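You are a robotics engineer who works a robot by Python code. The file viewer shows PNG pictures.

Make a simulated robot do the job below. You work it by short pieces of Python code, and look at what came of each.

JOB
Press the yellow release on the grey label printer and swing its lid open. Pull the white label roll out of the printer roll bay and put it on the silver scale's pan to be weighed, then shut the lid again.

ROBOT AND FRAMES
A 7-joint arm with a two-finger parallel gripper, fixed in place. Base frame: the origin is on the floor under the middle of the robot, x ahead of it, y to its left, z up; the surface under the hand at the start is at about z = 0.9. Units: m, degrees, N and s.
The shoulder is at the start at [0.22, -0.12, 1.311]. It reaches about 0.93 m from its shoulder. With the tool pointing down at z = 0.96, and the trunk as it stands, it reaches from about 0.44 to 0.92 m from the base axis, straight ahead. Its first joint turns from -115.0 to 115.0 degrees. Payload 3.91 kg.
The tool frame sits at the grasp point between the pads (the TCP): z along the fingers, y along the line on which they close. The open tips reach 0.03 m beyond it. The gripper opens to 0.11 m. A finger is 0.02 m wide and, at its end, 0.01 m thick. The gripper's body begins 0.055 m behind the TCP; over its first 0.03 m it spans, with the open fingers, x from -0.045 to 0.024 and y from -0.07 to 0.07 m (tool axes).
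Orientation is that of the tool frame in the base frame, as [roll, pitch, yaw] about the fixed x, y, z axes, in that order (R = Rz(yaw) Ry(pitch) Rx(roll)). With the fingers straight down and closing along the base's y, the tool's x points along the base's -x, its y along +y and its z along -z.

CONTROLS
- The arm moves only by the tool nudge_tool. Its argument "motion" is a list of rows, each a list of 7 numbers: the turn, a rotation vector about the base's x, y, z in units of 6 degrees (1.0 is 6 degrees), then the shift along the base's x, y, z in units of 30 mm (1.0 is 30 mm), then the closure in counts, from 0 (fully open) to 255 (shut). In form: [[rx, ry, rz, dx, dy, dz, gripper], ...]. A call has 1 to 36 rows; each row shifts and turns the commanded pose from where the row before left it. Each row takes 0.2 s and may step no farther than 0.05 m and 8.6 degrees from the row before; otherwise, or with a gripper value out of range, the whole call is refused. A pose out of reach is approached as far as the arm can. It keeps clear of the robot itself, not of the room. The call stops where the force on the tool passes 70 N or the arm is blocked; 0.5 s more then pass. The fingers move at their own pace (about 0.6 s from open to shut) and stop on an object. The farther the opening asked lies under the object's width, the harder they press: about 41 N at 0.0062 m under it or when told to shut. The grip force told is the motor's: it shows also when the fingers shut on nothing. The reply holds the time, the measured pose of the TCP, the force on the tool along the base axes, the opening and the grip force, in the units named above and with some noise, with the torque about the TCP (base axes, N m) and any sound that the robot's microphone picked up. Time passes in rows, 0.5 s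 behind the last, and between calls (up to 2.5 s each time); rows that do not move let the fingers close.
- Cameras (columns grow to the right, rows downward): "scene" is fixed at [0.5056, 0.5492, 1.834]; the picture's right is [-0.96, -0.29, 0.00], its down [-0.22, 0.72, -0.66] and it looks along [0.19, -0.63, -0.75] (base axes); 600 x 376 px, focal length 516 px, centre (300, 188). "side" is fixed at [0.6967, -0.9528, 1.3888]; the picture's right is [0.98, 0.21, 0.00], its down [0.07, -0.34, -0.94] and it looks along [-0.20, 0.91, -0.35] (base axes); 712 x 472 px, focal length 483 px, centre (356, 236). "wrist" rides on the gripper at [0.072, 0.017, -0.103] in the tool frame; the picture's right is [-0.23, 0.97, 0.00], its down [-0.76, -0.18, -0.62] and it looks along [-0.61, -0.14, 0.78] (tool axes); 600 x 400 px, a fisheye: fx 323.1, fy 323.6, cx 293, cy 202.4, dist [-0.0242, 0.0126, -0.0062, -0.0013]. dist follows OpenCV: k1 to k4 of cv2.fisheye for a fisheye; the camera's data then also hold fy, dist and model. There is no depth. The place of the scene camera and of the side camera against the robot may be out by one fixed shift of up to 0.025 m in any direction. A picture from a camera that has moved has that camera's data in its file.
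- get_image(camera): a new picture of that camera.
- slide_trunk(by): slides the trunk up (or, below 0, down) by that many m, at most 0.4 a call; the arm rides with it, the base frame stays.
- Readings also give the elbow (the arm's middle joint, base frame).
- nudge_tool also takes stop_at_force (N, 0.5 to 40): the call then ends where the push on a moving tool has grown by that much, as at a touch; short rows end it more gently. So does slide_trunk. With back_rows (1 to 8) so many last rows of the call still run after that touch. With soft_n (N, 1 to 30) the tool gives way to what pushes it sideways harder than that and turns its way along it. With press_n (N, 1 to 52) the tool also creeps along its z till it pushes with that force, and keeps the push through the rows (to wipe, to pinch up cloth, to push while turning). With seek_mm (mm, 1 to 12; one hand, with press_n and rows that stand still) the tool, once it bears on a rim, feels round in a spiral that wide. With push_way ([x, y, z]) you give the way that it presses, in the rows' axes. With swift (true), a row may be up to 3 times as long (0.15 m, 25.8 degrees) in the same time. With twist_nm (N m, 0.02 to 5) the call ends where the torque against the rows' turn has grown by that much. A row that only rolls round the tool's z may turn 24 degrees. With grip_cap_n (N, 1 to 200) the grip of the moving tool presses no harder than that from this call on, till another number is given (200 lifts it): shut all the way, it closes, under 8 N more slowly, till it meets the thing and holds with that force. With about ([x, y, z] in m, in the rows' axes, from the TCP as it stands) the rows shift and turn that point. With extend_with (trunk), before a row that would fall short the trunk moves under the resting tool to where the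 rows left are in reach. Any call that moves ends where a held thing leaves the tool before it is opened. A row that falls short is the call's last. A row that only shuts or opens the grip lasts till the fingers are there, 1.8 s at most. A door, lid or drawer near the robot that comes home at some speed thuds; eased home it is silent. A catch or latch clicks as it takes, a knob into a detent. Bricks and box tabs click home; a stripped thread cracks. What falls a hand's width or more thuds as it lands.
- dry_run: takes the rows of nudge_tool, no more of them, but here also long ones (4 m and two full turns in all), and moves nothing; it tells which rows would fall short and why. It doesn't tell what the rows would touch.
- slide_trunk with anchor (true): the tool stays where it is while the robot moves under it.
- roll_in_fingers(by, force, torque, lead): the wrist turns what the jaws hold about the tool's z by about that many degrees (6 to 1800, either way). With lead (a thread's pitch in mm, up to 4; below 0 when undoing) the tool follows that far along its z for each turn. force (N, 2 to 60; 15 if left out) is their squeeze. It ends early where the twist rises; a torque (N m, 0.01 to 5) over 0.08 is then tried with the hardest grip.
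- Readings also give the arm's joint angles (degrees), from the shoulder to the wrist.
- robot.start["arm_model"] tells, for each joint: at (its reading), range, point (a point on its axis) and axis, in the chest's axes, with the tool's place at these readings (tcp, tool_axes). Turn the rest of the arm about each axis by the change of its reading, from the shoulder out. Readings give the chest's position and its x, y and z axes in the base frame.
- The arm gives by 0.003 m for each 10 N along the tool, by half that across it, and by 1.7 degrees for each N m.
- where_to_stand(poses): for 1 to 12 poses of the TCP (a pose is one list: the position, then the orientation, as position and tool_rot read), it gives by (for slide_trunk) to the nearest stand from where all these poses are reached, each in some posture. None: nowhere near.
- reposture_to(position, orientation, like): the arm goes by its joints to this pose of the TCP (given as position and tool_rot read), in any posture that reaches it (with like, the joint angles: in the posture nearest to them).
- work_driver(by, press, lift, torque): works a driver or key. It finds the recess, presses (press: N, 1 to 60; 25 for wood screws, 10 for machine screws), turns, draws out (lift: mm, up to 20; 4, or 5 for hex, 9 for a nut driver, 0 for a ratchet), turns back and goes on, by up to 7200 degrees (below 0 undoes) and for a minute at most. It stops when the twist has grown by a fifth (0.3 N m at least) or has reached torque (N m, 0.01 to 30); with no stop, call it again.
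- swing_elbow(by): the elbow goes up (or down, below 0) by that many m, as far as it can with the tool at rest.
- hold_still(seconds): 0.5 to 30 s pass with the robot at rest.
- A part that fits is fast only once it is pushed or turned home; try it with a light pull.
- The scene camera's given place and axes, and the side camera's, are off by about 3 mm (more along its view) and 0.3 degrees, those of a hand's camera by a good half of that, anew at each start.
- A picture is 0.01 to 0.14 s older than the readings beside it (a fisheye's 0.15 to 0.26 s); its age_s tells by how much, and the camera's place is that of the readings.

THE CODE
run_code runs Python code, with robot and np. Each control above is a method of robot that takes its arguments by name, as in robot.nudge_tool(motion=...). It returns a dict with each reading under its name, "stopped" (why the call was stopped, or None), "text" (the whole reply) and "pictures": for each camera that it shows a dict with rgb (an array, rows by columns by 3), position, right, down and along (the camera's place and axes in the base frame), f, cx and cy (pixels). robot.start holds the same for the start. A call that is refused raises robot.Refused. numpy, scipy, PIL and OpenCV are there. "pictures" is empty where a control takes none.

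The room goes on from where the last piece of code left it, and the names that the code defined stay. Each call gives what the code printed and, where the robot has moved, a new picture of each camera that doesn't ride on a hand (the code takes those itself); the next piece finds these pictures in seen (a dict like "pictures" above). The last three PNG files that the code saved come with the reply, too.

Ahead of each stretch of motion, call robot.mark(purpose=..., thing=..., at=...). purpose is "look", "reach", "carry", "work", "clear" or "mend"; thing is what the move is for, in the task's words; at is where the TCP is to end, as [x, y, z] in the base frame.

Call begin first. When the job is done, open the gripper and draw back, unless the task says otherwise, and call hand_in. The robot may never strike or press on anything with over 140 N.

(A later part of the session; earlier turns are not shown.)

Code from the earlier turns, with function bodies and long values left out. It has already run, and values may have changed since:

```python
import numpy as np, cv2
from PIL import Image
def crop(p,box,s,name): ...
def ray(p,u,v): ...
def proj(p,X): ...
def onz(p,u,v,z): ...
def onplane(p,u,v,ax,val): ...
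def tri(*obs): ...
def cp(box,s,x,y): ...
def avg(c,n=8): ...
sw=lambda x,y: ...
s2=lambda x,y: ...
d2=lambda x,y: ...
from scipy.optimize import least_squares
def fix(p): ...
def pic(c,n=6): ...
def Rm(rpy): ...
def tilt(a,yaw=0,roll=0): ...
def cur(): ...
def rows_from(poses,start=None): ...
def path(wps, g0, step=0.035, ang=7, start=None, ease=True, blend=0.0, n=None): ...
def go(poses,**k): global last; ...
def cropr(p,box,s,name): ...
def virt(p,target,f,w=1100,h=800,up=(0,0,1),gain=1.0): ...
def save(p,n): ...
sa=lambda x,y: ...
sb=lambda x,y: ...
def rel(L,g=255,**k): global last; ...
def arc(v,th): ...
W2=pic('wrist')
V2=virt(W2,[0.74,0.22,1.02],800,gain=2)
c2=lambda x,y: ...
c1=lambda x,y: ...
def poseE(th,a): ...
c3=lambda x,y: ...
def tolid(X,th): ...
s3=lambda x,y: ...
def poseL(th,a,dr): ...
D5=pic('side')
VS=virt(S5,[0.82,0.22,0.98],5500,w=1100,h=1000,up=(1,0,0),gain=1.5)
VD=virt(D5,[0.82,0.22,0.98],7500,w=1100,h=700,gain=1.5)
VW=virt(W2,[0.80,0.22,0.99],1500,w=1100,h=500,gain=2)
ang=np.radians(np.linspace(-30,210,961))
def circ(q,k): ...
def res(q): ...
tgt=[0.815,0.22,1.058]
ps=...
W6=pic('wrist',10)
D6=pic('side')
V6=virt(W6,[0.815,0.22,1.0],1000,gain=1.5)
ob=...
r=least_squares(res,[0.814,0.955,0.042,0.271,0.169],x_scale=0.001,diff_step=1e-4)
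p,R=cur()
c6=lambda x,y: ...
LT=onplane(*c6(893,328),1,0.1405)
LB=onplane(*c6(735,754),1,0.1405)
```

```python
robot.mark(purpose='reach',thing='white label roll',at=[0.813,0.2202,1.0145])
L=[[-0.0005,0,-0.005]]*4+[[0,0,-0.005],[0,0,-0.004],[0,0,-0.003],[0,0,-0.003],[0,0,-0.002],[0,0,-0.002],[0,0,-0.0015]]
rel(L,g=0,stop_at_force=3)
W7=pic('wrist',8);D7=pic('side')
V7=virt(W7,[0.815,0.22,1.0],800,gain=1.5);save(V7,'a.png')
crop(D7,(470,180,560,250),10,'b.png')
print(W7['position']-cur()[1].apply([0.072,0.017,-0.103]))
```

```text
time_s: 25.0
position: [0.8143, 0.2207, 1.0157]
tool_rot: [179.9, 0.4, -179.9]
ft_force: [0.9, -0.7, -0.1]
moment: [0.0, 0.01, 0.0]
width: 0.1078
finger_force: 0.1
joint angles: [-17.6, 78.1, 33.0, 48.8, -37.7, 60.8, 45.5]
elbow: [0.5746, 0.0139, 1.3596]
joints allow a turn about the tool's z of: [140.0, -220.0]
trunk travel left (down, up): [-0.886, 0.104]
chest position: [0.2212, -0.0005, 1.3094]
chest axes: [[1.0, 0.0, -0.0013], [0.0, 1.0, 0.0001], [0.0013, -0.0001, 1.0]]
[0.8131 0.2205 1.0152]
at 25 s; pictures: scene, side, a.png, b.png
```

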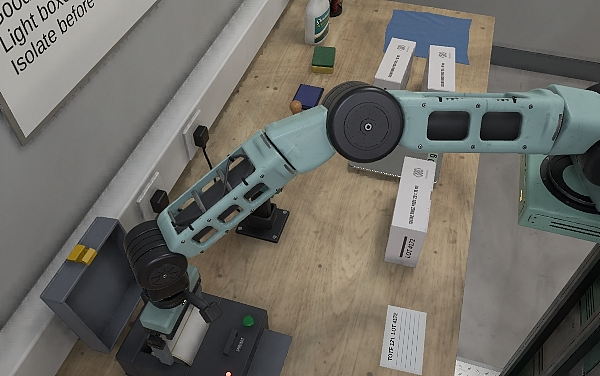

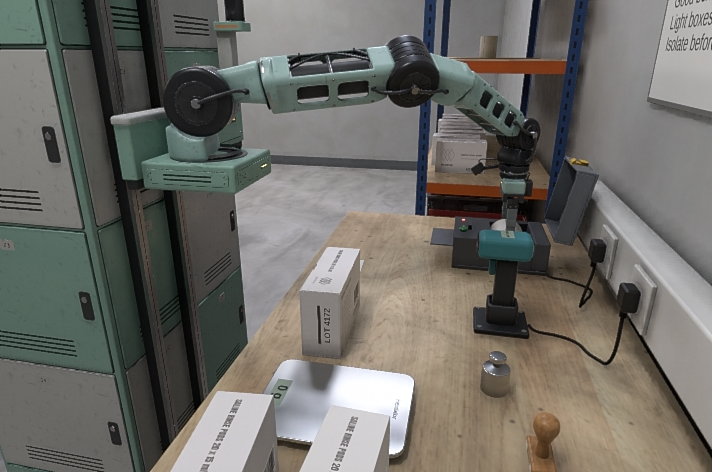

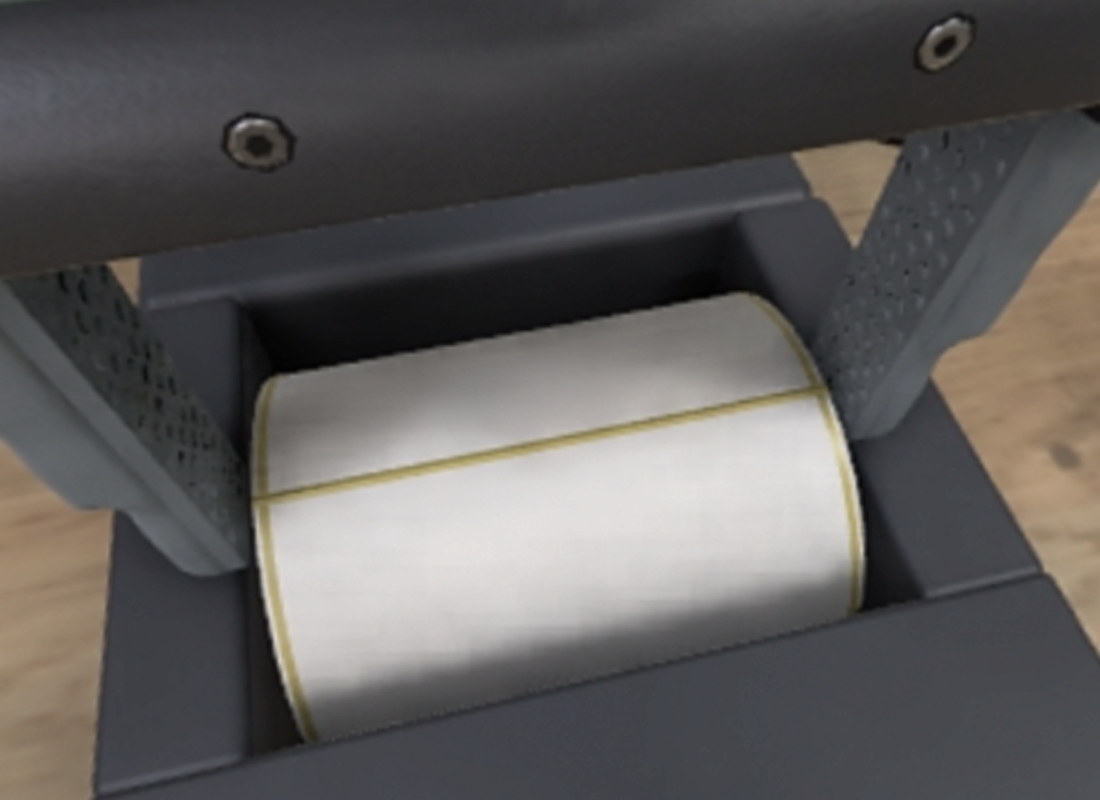

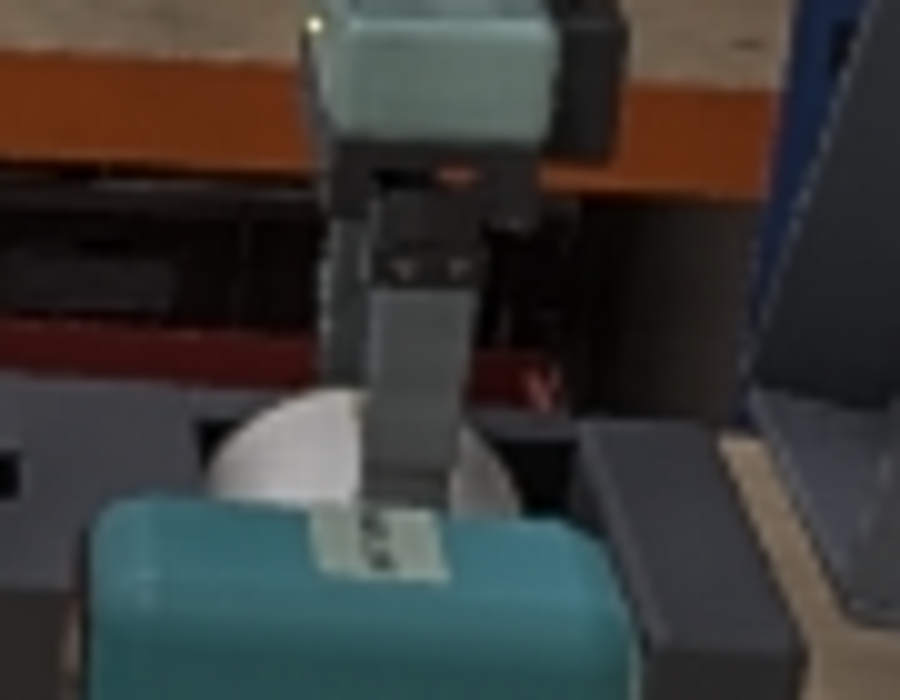

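```python
robot.mark(purpose='reach',thing='white label roll',at=[0.813,0.2202,1.0125])
rel([[0,0,-0.001]]*3,g=0,stop_at_force=2.5)
rel([[0,0,0]],g=255)
W7=pic('wrist',8)
V7=virt(W7,[0.815,0.22,1.0],800,gain=1.5);save(V7,'a.png')
```

```text
time_s: 26.1
position: [0.8142, 0.2211, 1.0156]
tool_rot: [180.0, 0.4, -179.8]
ft_force: [0.1, -0.6, 0.3]
moment: [-0.01, 0.0, 0.01]
width: 0.1078
finger_force: 0.2
joint angles: [-17.7, 78.1, 33.0, 48.7, -37.7, 60.9, 45.4]
elbow: [0.5751, 0.0131, 1.3585]
joints allow a turn about the tool's z of: [140.0, -220.0]
trunk travel left (down, up): [-0.885, 0.105]
chest position: [0.2211, -0.0005, 1.3094]
chest axes: [[1.0, 0.0, -0.0012], [0.0, 1.0, 0.0], [0.0012, 0.0, 1.0]]
stopped in row 3: the force on the tool changed by as much as was asked; the commanded pose now lies on the row's line, as far along as the tool got
time_s: 27.3
position: [0.8138, 0.2216, 1.0151]
tool_rot: [179.9, 0.3, -179.8]
ft_force: [-0.4, 1.4, 0.5]
mean force: [0.06, 0.63, -0.1]
moment: [0.0, 0.01, -0.06]
width: 0.102
finger_force: 41.4
joint angles: [-17.7, 78.3, 33.0, 48.4, -37.6, 61.2, 45.3]
elbow: [0.5753, 0.0145, 1.3575]
joints allow a turn about the tool's z of: [140.0, -220.0]
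trunk travel left (down, up): [-0.885, 0.105]
chest position: [0.2212, -0.0004, 1.3094]
chest axes: [[1.0, 0.0, -0.0013], [0.0, 1.0, 0.0], [0.0013, 0.0, 1.0]]
at 27 s; pictures: scene, side, a.png
```

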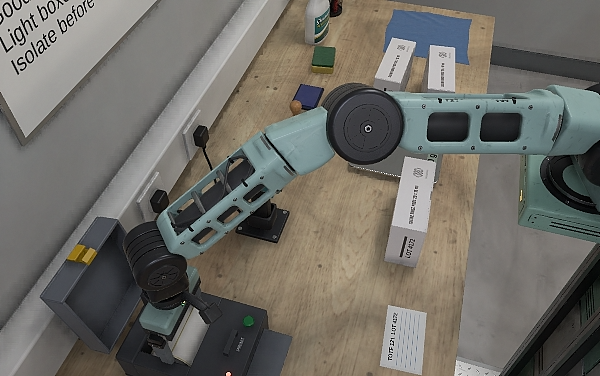

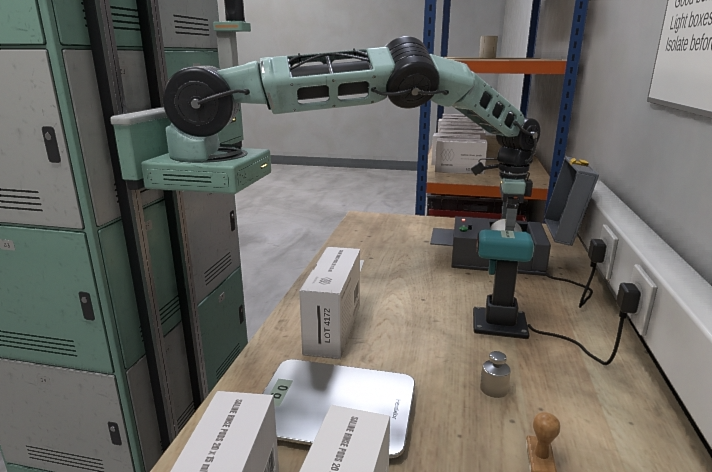

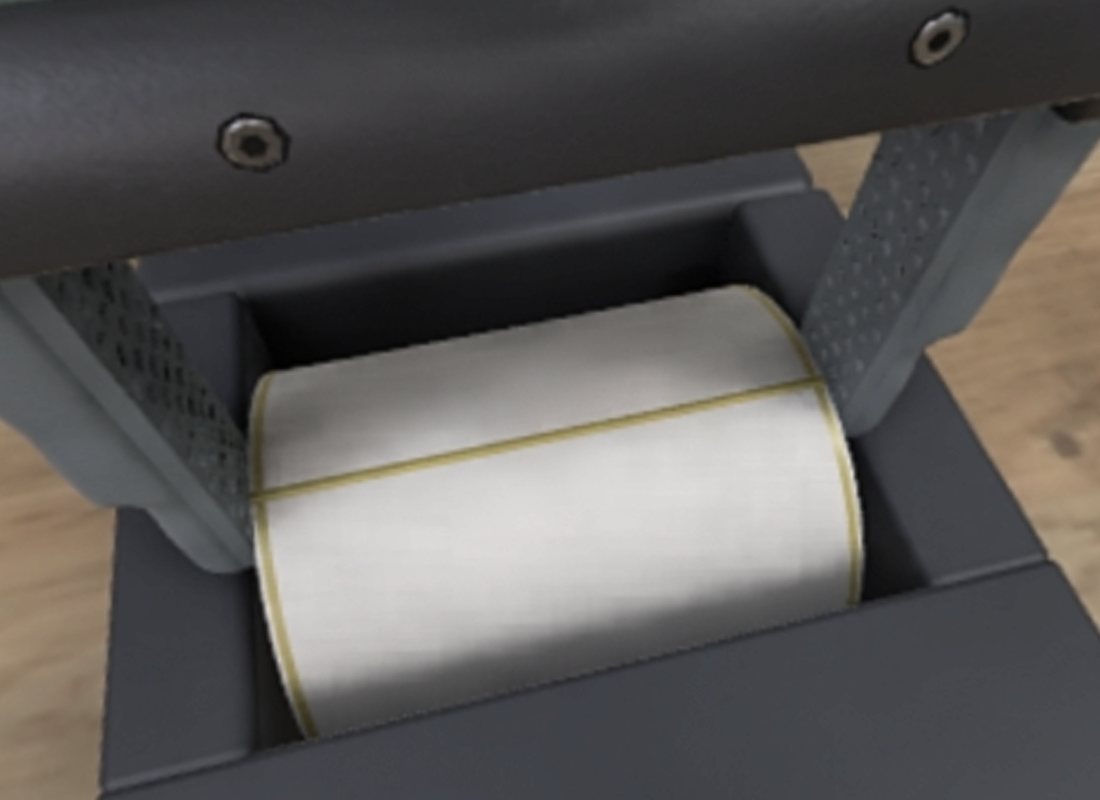

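```python
Wg=W7
robot.mark(purpose='carry',thing='white label roll',at=[0.815,0.221,1.065])
rel([[0.0003,0,0.002],[0.0006,0,0.004],[0.0006,0,0.006],[0,0,0.008],[0,0,0.01],[0,0,0.01],[0,0,0.007],[0,0,0.003]],g=255)
W8=pic('wrist',8);D8=pic('side');S8=pic('scene')
Image.fromarray(np.vstack([Wg['rgb'][:280],W8['rgb'][:280]])).resize((1200,1120),Image.BICUBIC).save('a.png')
crop(D8,(460,160,570,260),9,'b.png')
crop(S8,(90,246,310,376),5,'c.png')
```

```text
time_s: 29.3
position: [0.8144, 0.2196, 1.0643]
tool_rot: [179.9, 0.3, -179.8]
ft_force: [-0.7, 0.3, -4.3]
moment: [-0.01, 0.0, 0.01]
width: 0.102
finger_force: 41.0
joint angles: [-17.2, 73.4, 33.4, 50.3, -35.9, 64.1, 45.1]
elbow: [0.5723, 0.0108, 1.3885]
joints allow a turn about the tool's z of: [150.0, -220.0]
trunk travel left (down, up): [-0.885, 0.105]
chest position: [0.2213, -0.0004, 1.3094]
chest axes: [[1.0, 0.0, -0.0014], [0.0, 1.0, 0.0], [0.0014, 0.0, 1.0]]
at 29 s; pictures: scene, side, a.png, b.png, c.png
```

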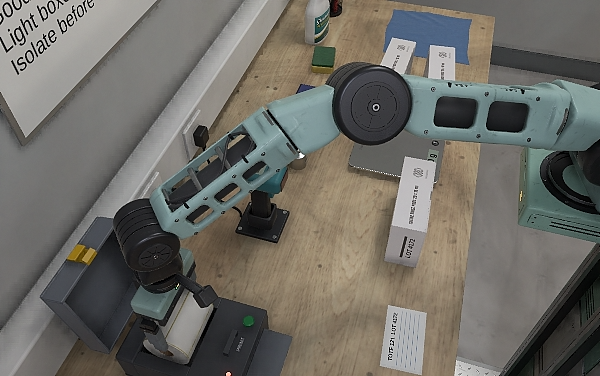

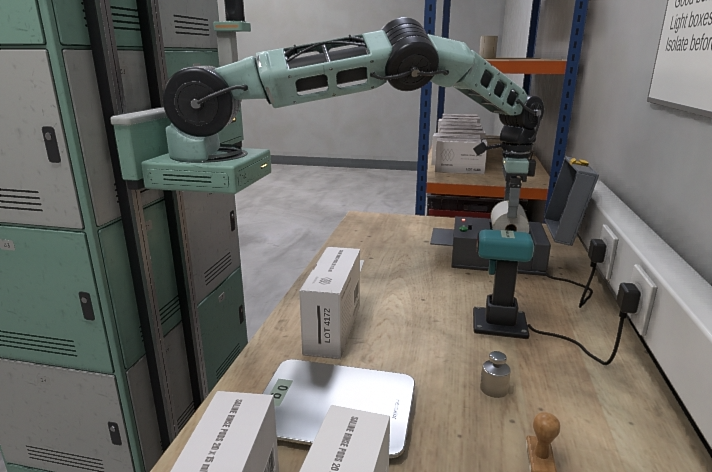

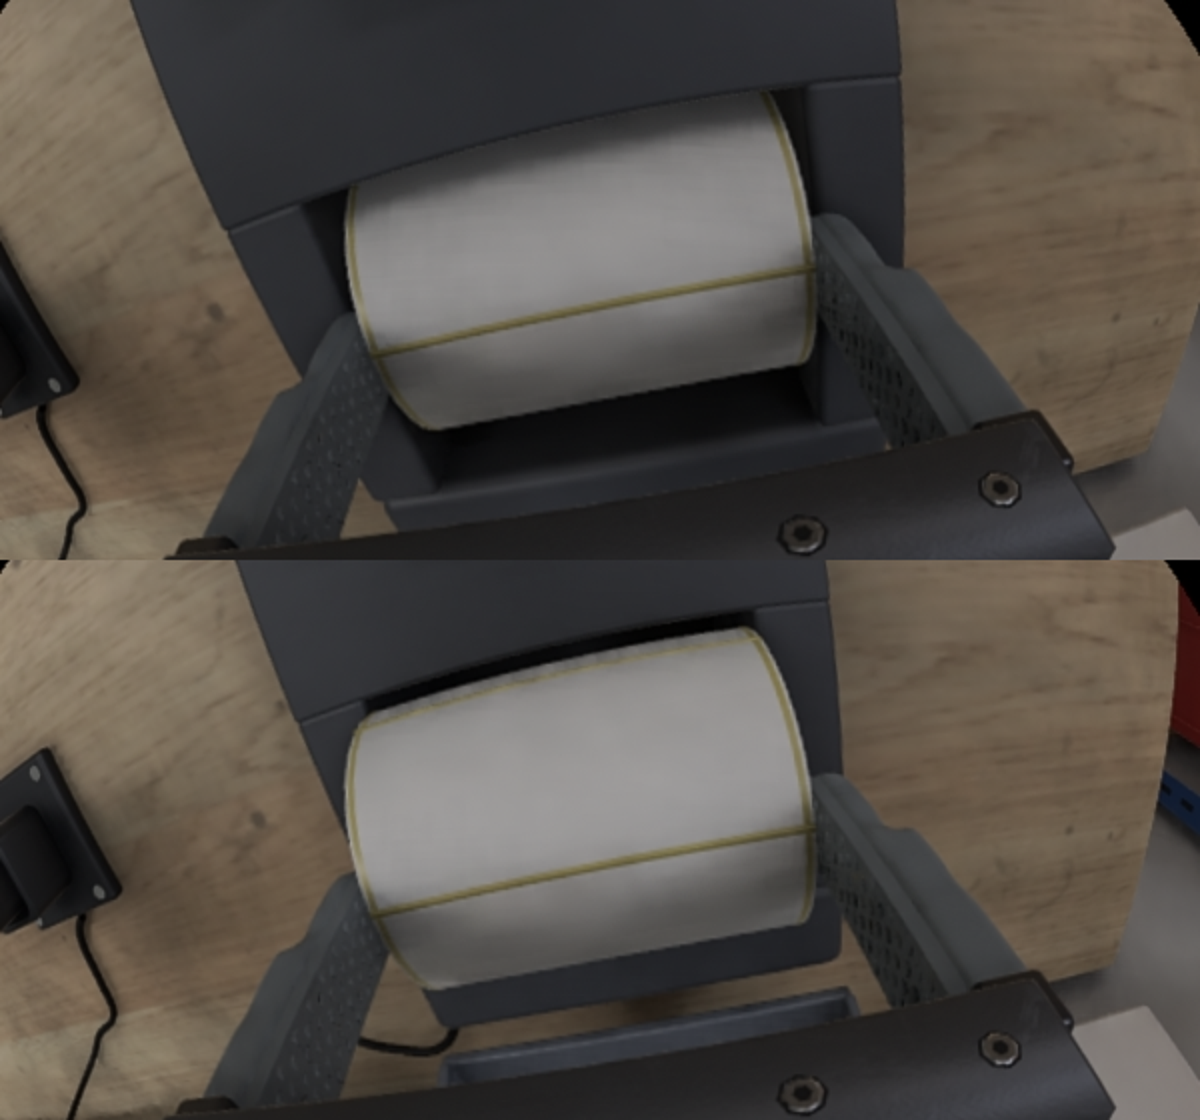

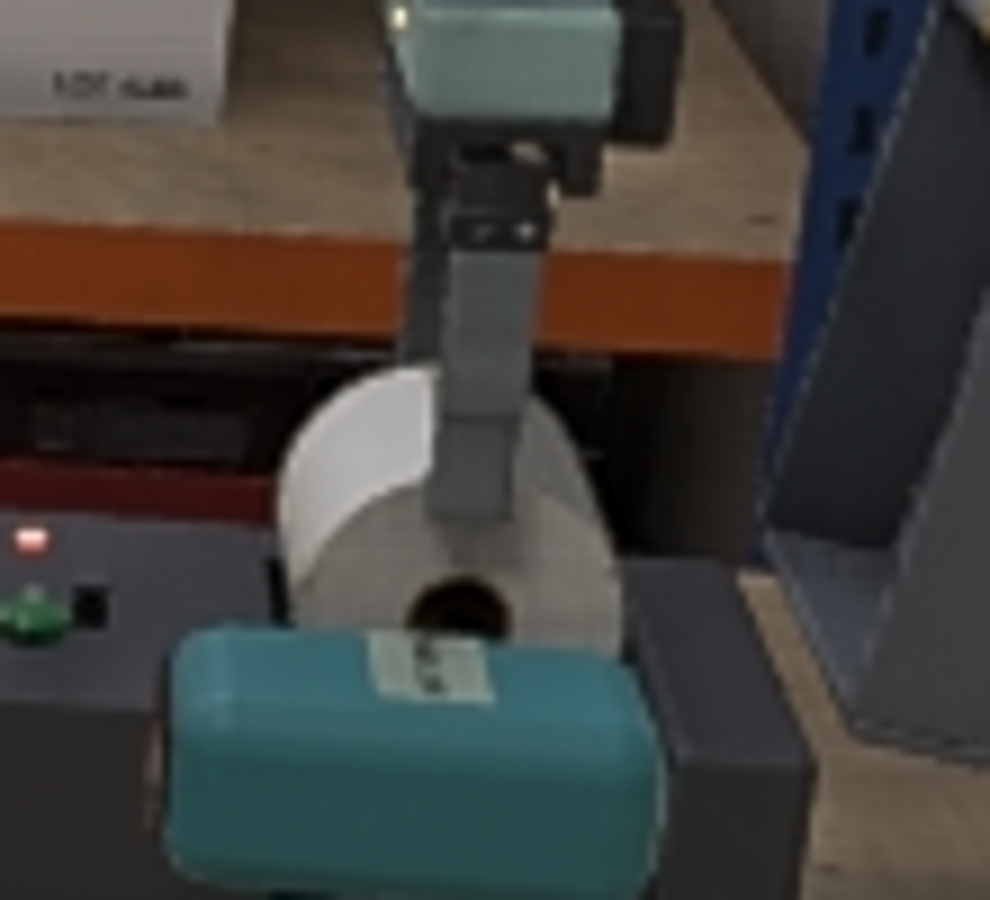

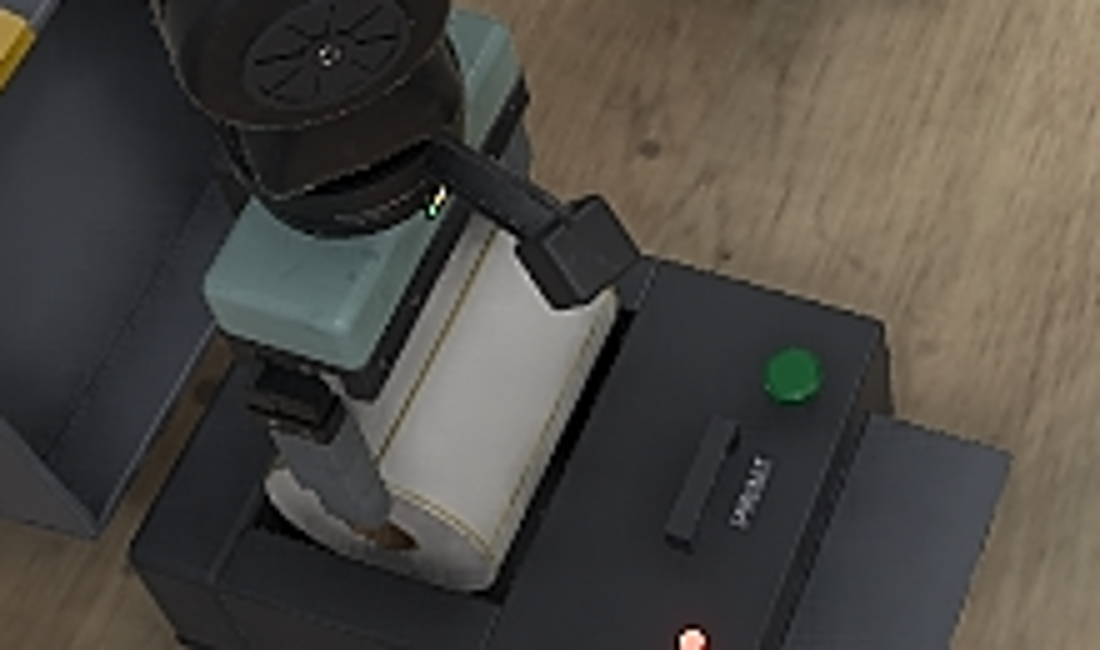

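```python
tgt=[0.547,-0.40,1.04]
ps=path([([0.812,0.22,1.165],tilt(0),255),([0.655,0.04,1.18],tilt(0),255),([0.549,-0.395,1.16],tilt(0),255),(tgt,tilt(0),255)],255,step=0.034,blend=1.3)
print(len(ps));print(np.array([q[0] for q in ps]))
dr=robot.dry_run(motion=rows_from(ps))['text'];print(dr)
if 'every row' in dr:
    robot.mark(purpose='carry',thing='white label roll',at=[0.547,-0.40,1.019])
    go(ps)
    W9=pic('wrist',8);D9=pic('side');S9=pic('scene')
    cropr(W9,(0,0,600,400),2,'a.png')
    crop(D9,(230,230,470,472),4,'b.png')
    crop(S9,(320,40,480,220),5,'c.png')
```

```text
29
[[ 0.8141  0.2196  1.076 ]
 [ 0.8135  0.2197  1.1001]
 [ 0.8118  0.2187  1.1321]
 [ 0.8036  0.2101  1.1547]
 [ 0.7882  0.1927  1.1665]
 [ 0.7668  0.1681  1.1693]
 [ 0.7448  0.143   1.1714]
 [ 0.7228  0.1178  1.1735]
 [ 0.7009  0.0926  1.1756]
 [ 0.6792  0.0673  1.1776]
 [ 0.6615  0.0399  1.1787]
 [ 0.6485  0.0101  1.1785]
 [ 0.6399 -0.022   1.1771]
 [ 0.632  -0.0545  1.1757]
 [ 0.6241 -0.087   1.1742]
 [ 0.6161 -0.1195  1.1727]
 [ 0.6082 -0.152   1.1712]
 [ 0.6003 -0.1845  1.1697]
 [ 0.5924 -0.217   1.1682]
 [ 0.5845 -0.2494  1.1667]
 [ 0.5766 -0.2819  1.1652]
 [ 0.5686 -0.3144  1.1637]
 [ 0.5607 -0.3469  1.1622]
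 [ 0.554  -0.3744  1.1556]
 [ 0.5498 -0.3911  1.1379]
 [ 0.5482 -0.3971  1.1092]
 [ 0.5476 -0.3985  1.0758]
 [ 0.5472 -0.3995  1.0517]
 [ 0.547  -0.4     1.04  ]]
every row is in reach
time_s: 36.1
position: [0.5472, -0.3982, 1.0409]
tool_rot: [179.8, -0.2, -179.8]
ft_force: [0.1, 0.6, -4.8]
moment: [-0.03, 0.06, 0.02]
width: 0.102
finger_force: 41.3
joint angles: [60.2, 47.1, 24.3, 118.9, -47.7, 24.1, 1.9]
elbow: [0.385, -0.3753, 1.5459]
joints allow a turn about the tool's z of: [270.0, -190.0]
trunk travel left (down, up): [-0.885, 0.105]
chest position: [0.2217, -0.0017, 1.3094]
chest axes: [[1.0, 0.0, -0.0009], [0.0, 1.0, 0.0011], [0.0009, -0.0011, 1.0]]
at 36 s; pictures: scene, side, a.png, b.png, c.png
```

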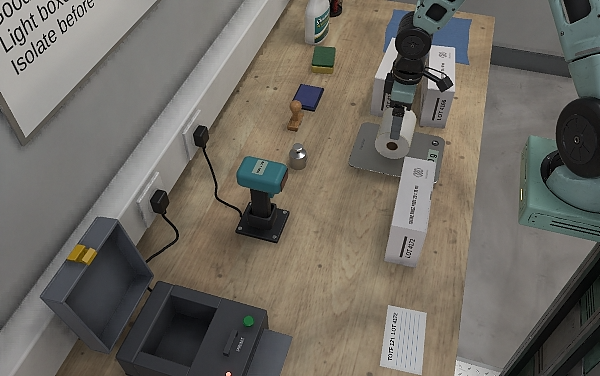

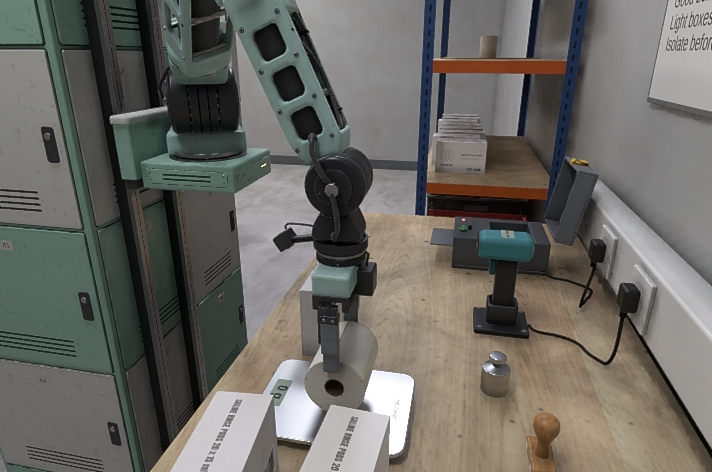

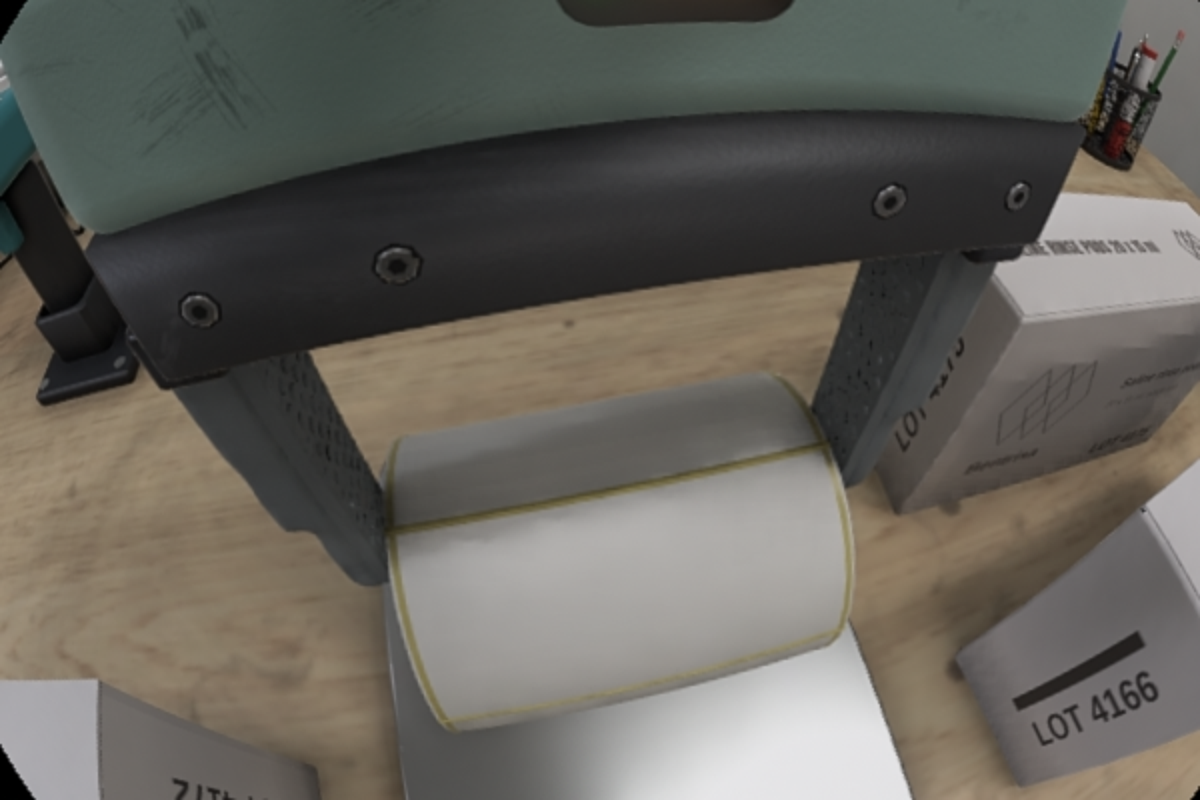

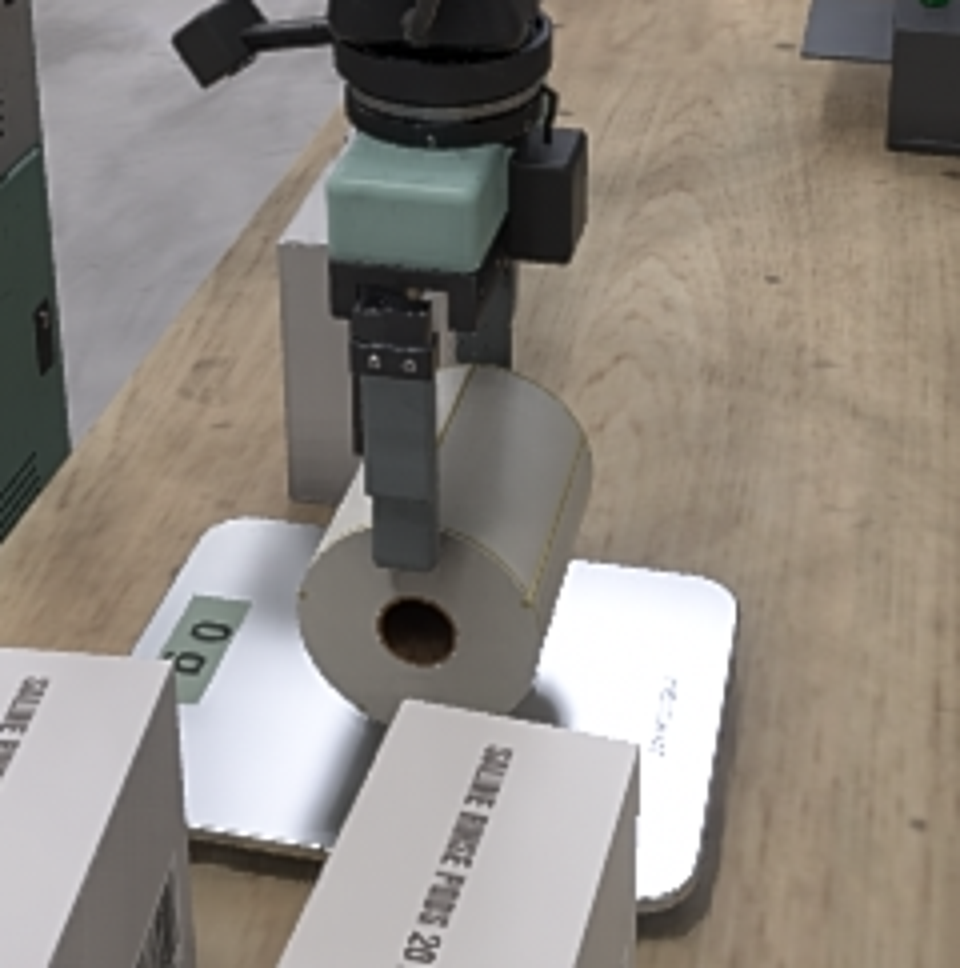

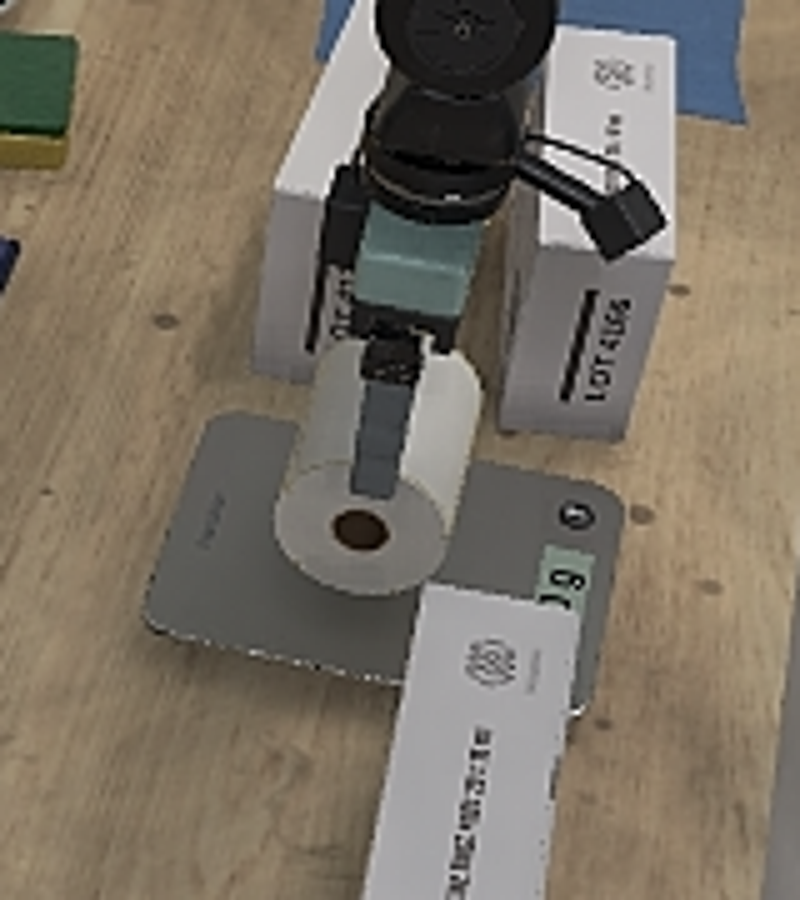

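```python
robot.mark(purpose='carry',thing='white label roll',at=[0.547,-0.399,1.018])
rel([[0,0,-0.004]]*3+[[0,0,-0.003]]+[[0,0,-0.0013]]*12,g=255,stop_at_force=3.5)
D9=pic('side');crop(D9,(230,230,470,472),4,'b.png')
```

```text
time_s: 39.0
position: [0.5466, -0.398, 1.0193]
tool_rot: [179.7, -0.2, -179.7]
ft_force: [0.4, -0.4, -3.0]
moment: [0.04, -0.03, -0.02]
width: 0.102
finger_force: 41.1
joint angles: [58.1, 49.7, 21.5, 118.1, -49.3, 21.5, 3.3]
elbow: [0.3978, -0.3807, 1.5295]
joints allow a turn about the tool's z of: [270.0, -190.0]
trunk travel left (down, up): [-0.886, 0.104]
chest position: [0.2217, -0.0017, 1.3093]
chest axes: [[1.0, 0.0, -0.0009], [0.0, 1.0, 0.0011], [0.0009, -0.0011, 1.0]]
stopped in row 12: the force on the tool changed by as much as was asked; the commanded pose now lies on the row's line, as far along as the tool got
at 39 s; pictures: scene, side, b.png
```

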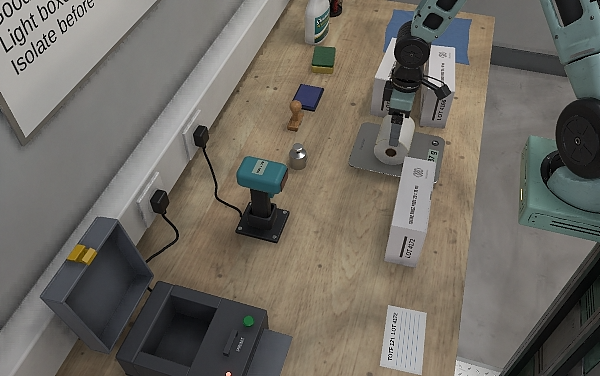

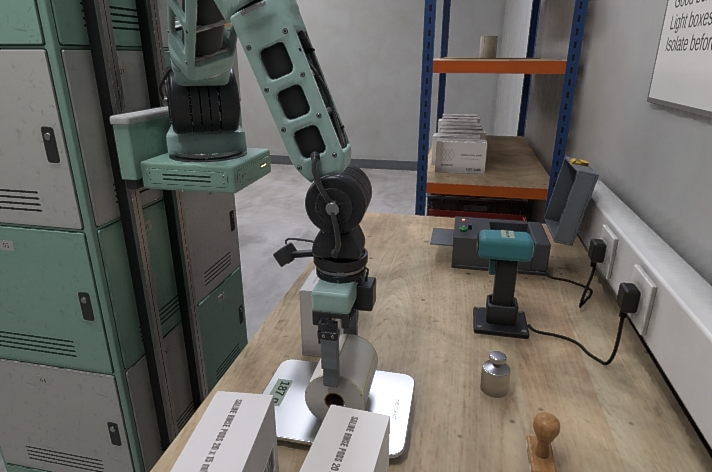

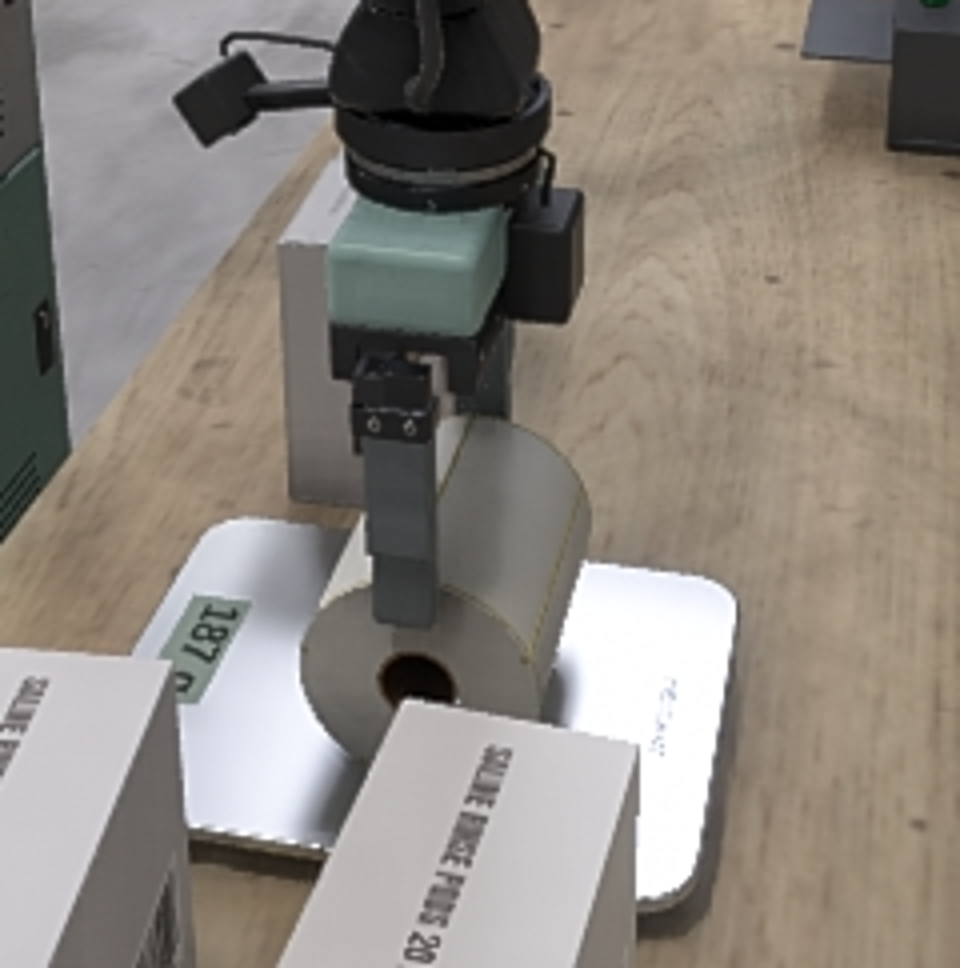

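```python
robot.mark(purpose='clear',thing='white label roll',at=[0.547,-0.398,1.0185])
last=robot.nudge_tool(motion=[[0,0,0,0,0,-0.0008/0.03,255],[0,0,0,0,0,0,32],[0,0,0,0,0,0,23],[0,0,0,0,0,0,14],[0,0,0,0,0,0,0]]);print(last['text'])
Wa=robot.get_image(camera='wrist')['pictures']['wrist']
W10=pic('wrist',8);D10=pic('side');S10=pic('scene')
Image.fromarray(np.vstack([W9['rgb'][:280],W10['rgb'][:280]])).resize((1200,1120),Image.BICUBIC).save('a.png')
crop(D10,(230,230,470,472),4,'b.png')
```

```text
time_s: 40.9
position: [0.5477, -0.399, 1.0177]
tool_rot: [179.9, -0.3, -179.8]
ft_force: [-0.1, -0.2, 0.4]
mean force: [-0.06, -0.04, 0.08]
moment: [-0.02, -0.04, -0.01]
width: 0.1101
finger_force: 0.0
joint angles: [57.7, 50.0, 21.1, 117.8, -49.4, 21.5, 3.5]
elbow: [0.4004, -0.3793, 1.5294]
joints allow a turn about the tool's z of: [270.0, -190.0]
trunk travel left (down, up): [-0.886, 0.104]
chest position: [0.2216, -0.0017, 1.3094]
chest axes: [[1.0, 0.0, -0.0009], [0.0, 1.0, 0.0011], [0.0009, -0.0011, 1.0]]
at 41 s; pictures: scene, side, a.png, b.png
```

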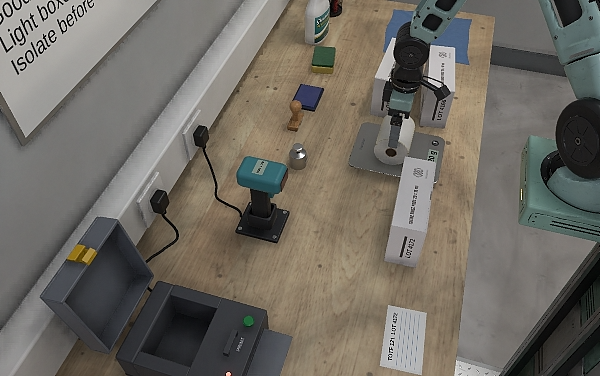

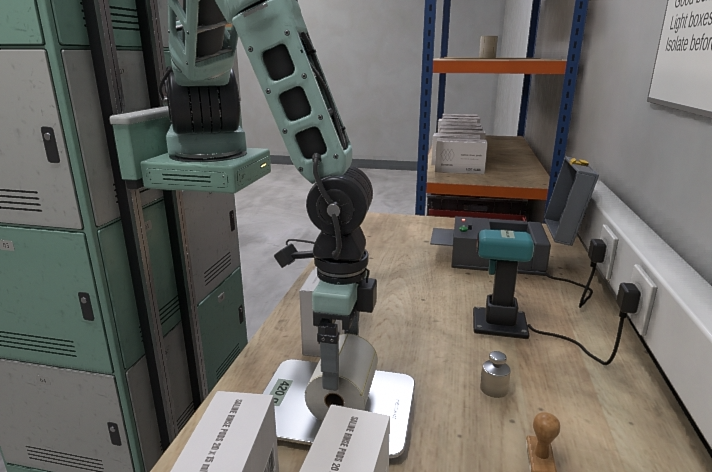

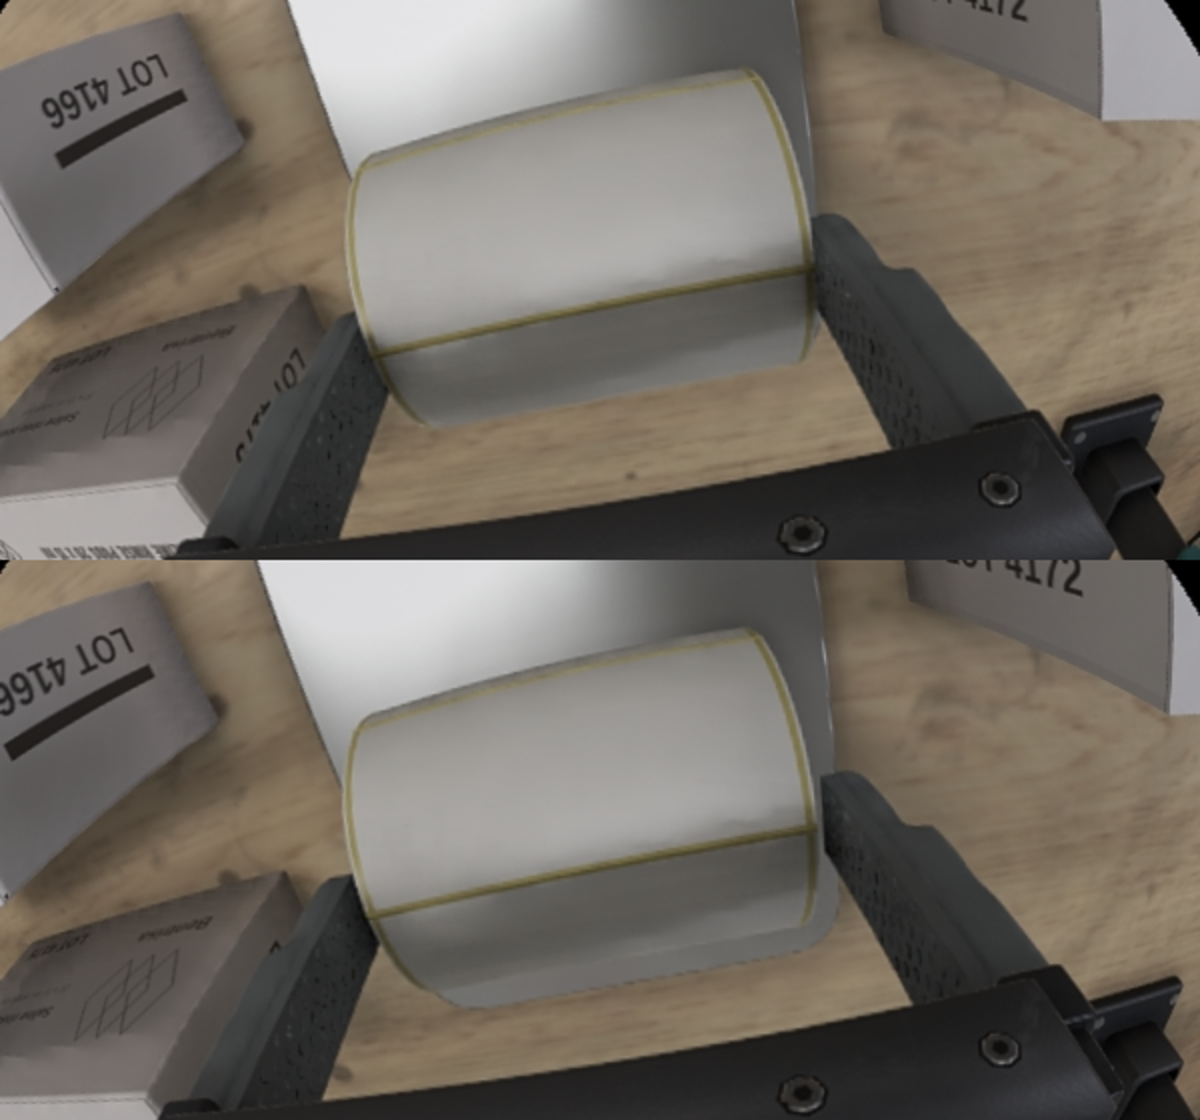

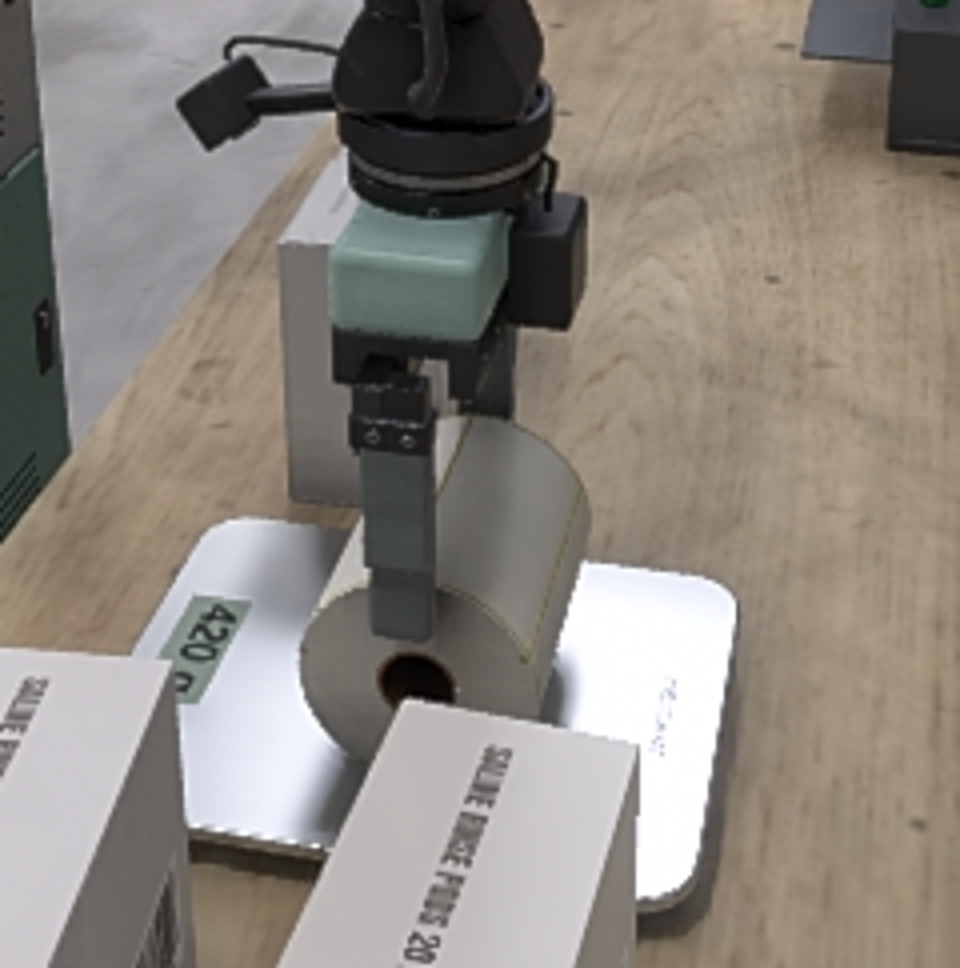

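```python
H=np.array([0.9075,0.2205,0.9855])
Ee=np.array([-0.01,0,0.03]);Le=np.array([0.01,0,0.03])
def a_of(th): return float(np.interp(th,[0,16,58,100],[45,45,32,33]))
def poseC(th,u,wL=0.008):
    a=a_of(th);Q=tilt(a)
    if th+a>=90: return arc([-u,0,wL],th)-Q.apply(Le),Q,255
    return arc([-u,0,wL+0.02],th)-Q.apply(Ee),Q,255
pre=poseC(100,0.2);print(pre[0],[poseC(t,0.175)[0] for t in (100,96.45,87.75,59.7,15.9,0)])
p,R=cur()
robot.mark(purpose='clear',thing='white label roll',at=list(map(float,p+[0,0,0.04])))
ps=[(p+[0,0,0.005],R,0),(p+[0,0,0.018],R,0),(p+[0,0,0.04],R,0)]
rest=path([([0.552,-0.39,1.14],tilt(0),0),([0.69,-0.13,1.22],tilt(15),150),([0.925,0.205,1.24],tilt(32),255),(pre[0],pre[1],255)],0,step=0.04,start=ps[-1][:2],blend=1.2,ease=False,n=21)
ps+=rest[:-1]+[((rest[-2][0]*0.35+pre[0]*0.65),pre[1],255),pre]
print(np.array([q[0] for q in ps]))
dr=robot.dry_run(motion=rows_from(ps+[poseC(t,0.173) for t in (100,80,60,40,20,0)]))['text'];print(len(ps),dr)
if 'every row' in dr:
    robot.mark(purpose='reach',thing='lid of the grey label printer',at=list(map(float,pre[0])))
    go(ps)
    W11=pic('wrist');D11=pic('side');S11=pic('scene')
    V11=virt(W11,[0.945,0.22,1.155],1000,gain=1.8);save(V11,'a.png')
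    crop(D11,(530,120,610,200),12,'b.png')
    crop(D11,(230,230,470,472),4,'c.png')
```

```text
[0.9422 0.2205 1.2117] [array([0.9378, 0.2205, 1.1871]), array([0.9272, 0.2205, 1.1891]), array([0.9008, 0.2205, 1.1913]), array([0.8187, 0.2205, 1.1714]), array([0.7186, 0.2205, 1.0745]), array([0.7042, 0.2205, 1.0276])]
[[ 0.5477 -0.399   1.0227]
 [ 0.5477 -0.399   1.0357]
 [ 0.5477 -0.399   1.0577]
 [ 0.5498 -0.3947  1.0971]
 [ 0.5564 -0.3818  1.1282]
 [ 0.5689 -0.3581  1.1486]
 [ 0.5864 -0.3252  1.1599]
 [ 0.6044 -0.2914  1.1703]
 [ 0.6223 -0.2575  1.1808]
 [ 0.6403 -0.2237  1.1912]
 [ 0.6583 -0.1898  1.2016]
 [ 0.6765 -0.156   1.2115]
 [ 0.6964 -0.1227  1.2186]
 [ 0.7181 -0.0899  1.2224]
 [ 0.7409 -0.0574  1.2243]
 [ 0.7637 -0.025   1.2263]
 [ 0.7865  0.0075  1.2282]
 [ 0.8093  0.04    1.2301]
 [ 0.832   0.0725  1.2321]
 [ 0.8548  0.105   1.234 ]
 [ 0.8776  0.1375  1.236 ]
 [ 0.9004  0.1697  1.2375]
 [ 0.9222  0.1987  1.2321]
 [ 0.9352  0.2129  1.2188]
 [ 0.9422  0.2205  1.2117]]
25 every row is in reach
time_s: 46.7
position: [0.9415, 0.2228, 1.2123]
tool_rot: [179.9, 33.1, 179.7]
ft_force: [0.5, 0.0, -1.1]
moment: [-0.01, -0.01, 0.05]
width: 0.0001
finger_force: 32.1
joint angles: [-21.4, 66.9, 25.6, 40.0, -49.5, 52.1, 49.7]
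elbow: [0.5521, 0.0312, 1.4299]
joints allow a turn about the tool's z of: [130.0, -220.0]
trunk travel left (down, up): [-0.886, 0.104]
chest position: [0.2221, -0.0005, 1.3117]
chest axes: [[1.0, 0.0001, -0.0013], [-0.0001, 1.0, 0.0], [0.0013, 0.0, 1.0]]
at 47 s; pictures: scene, side, a.png, b.png, c.png
```

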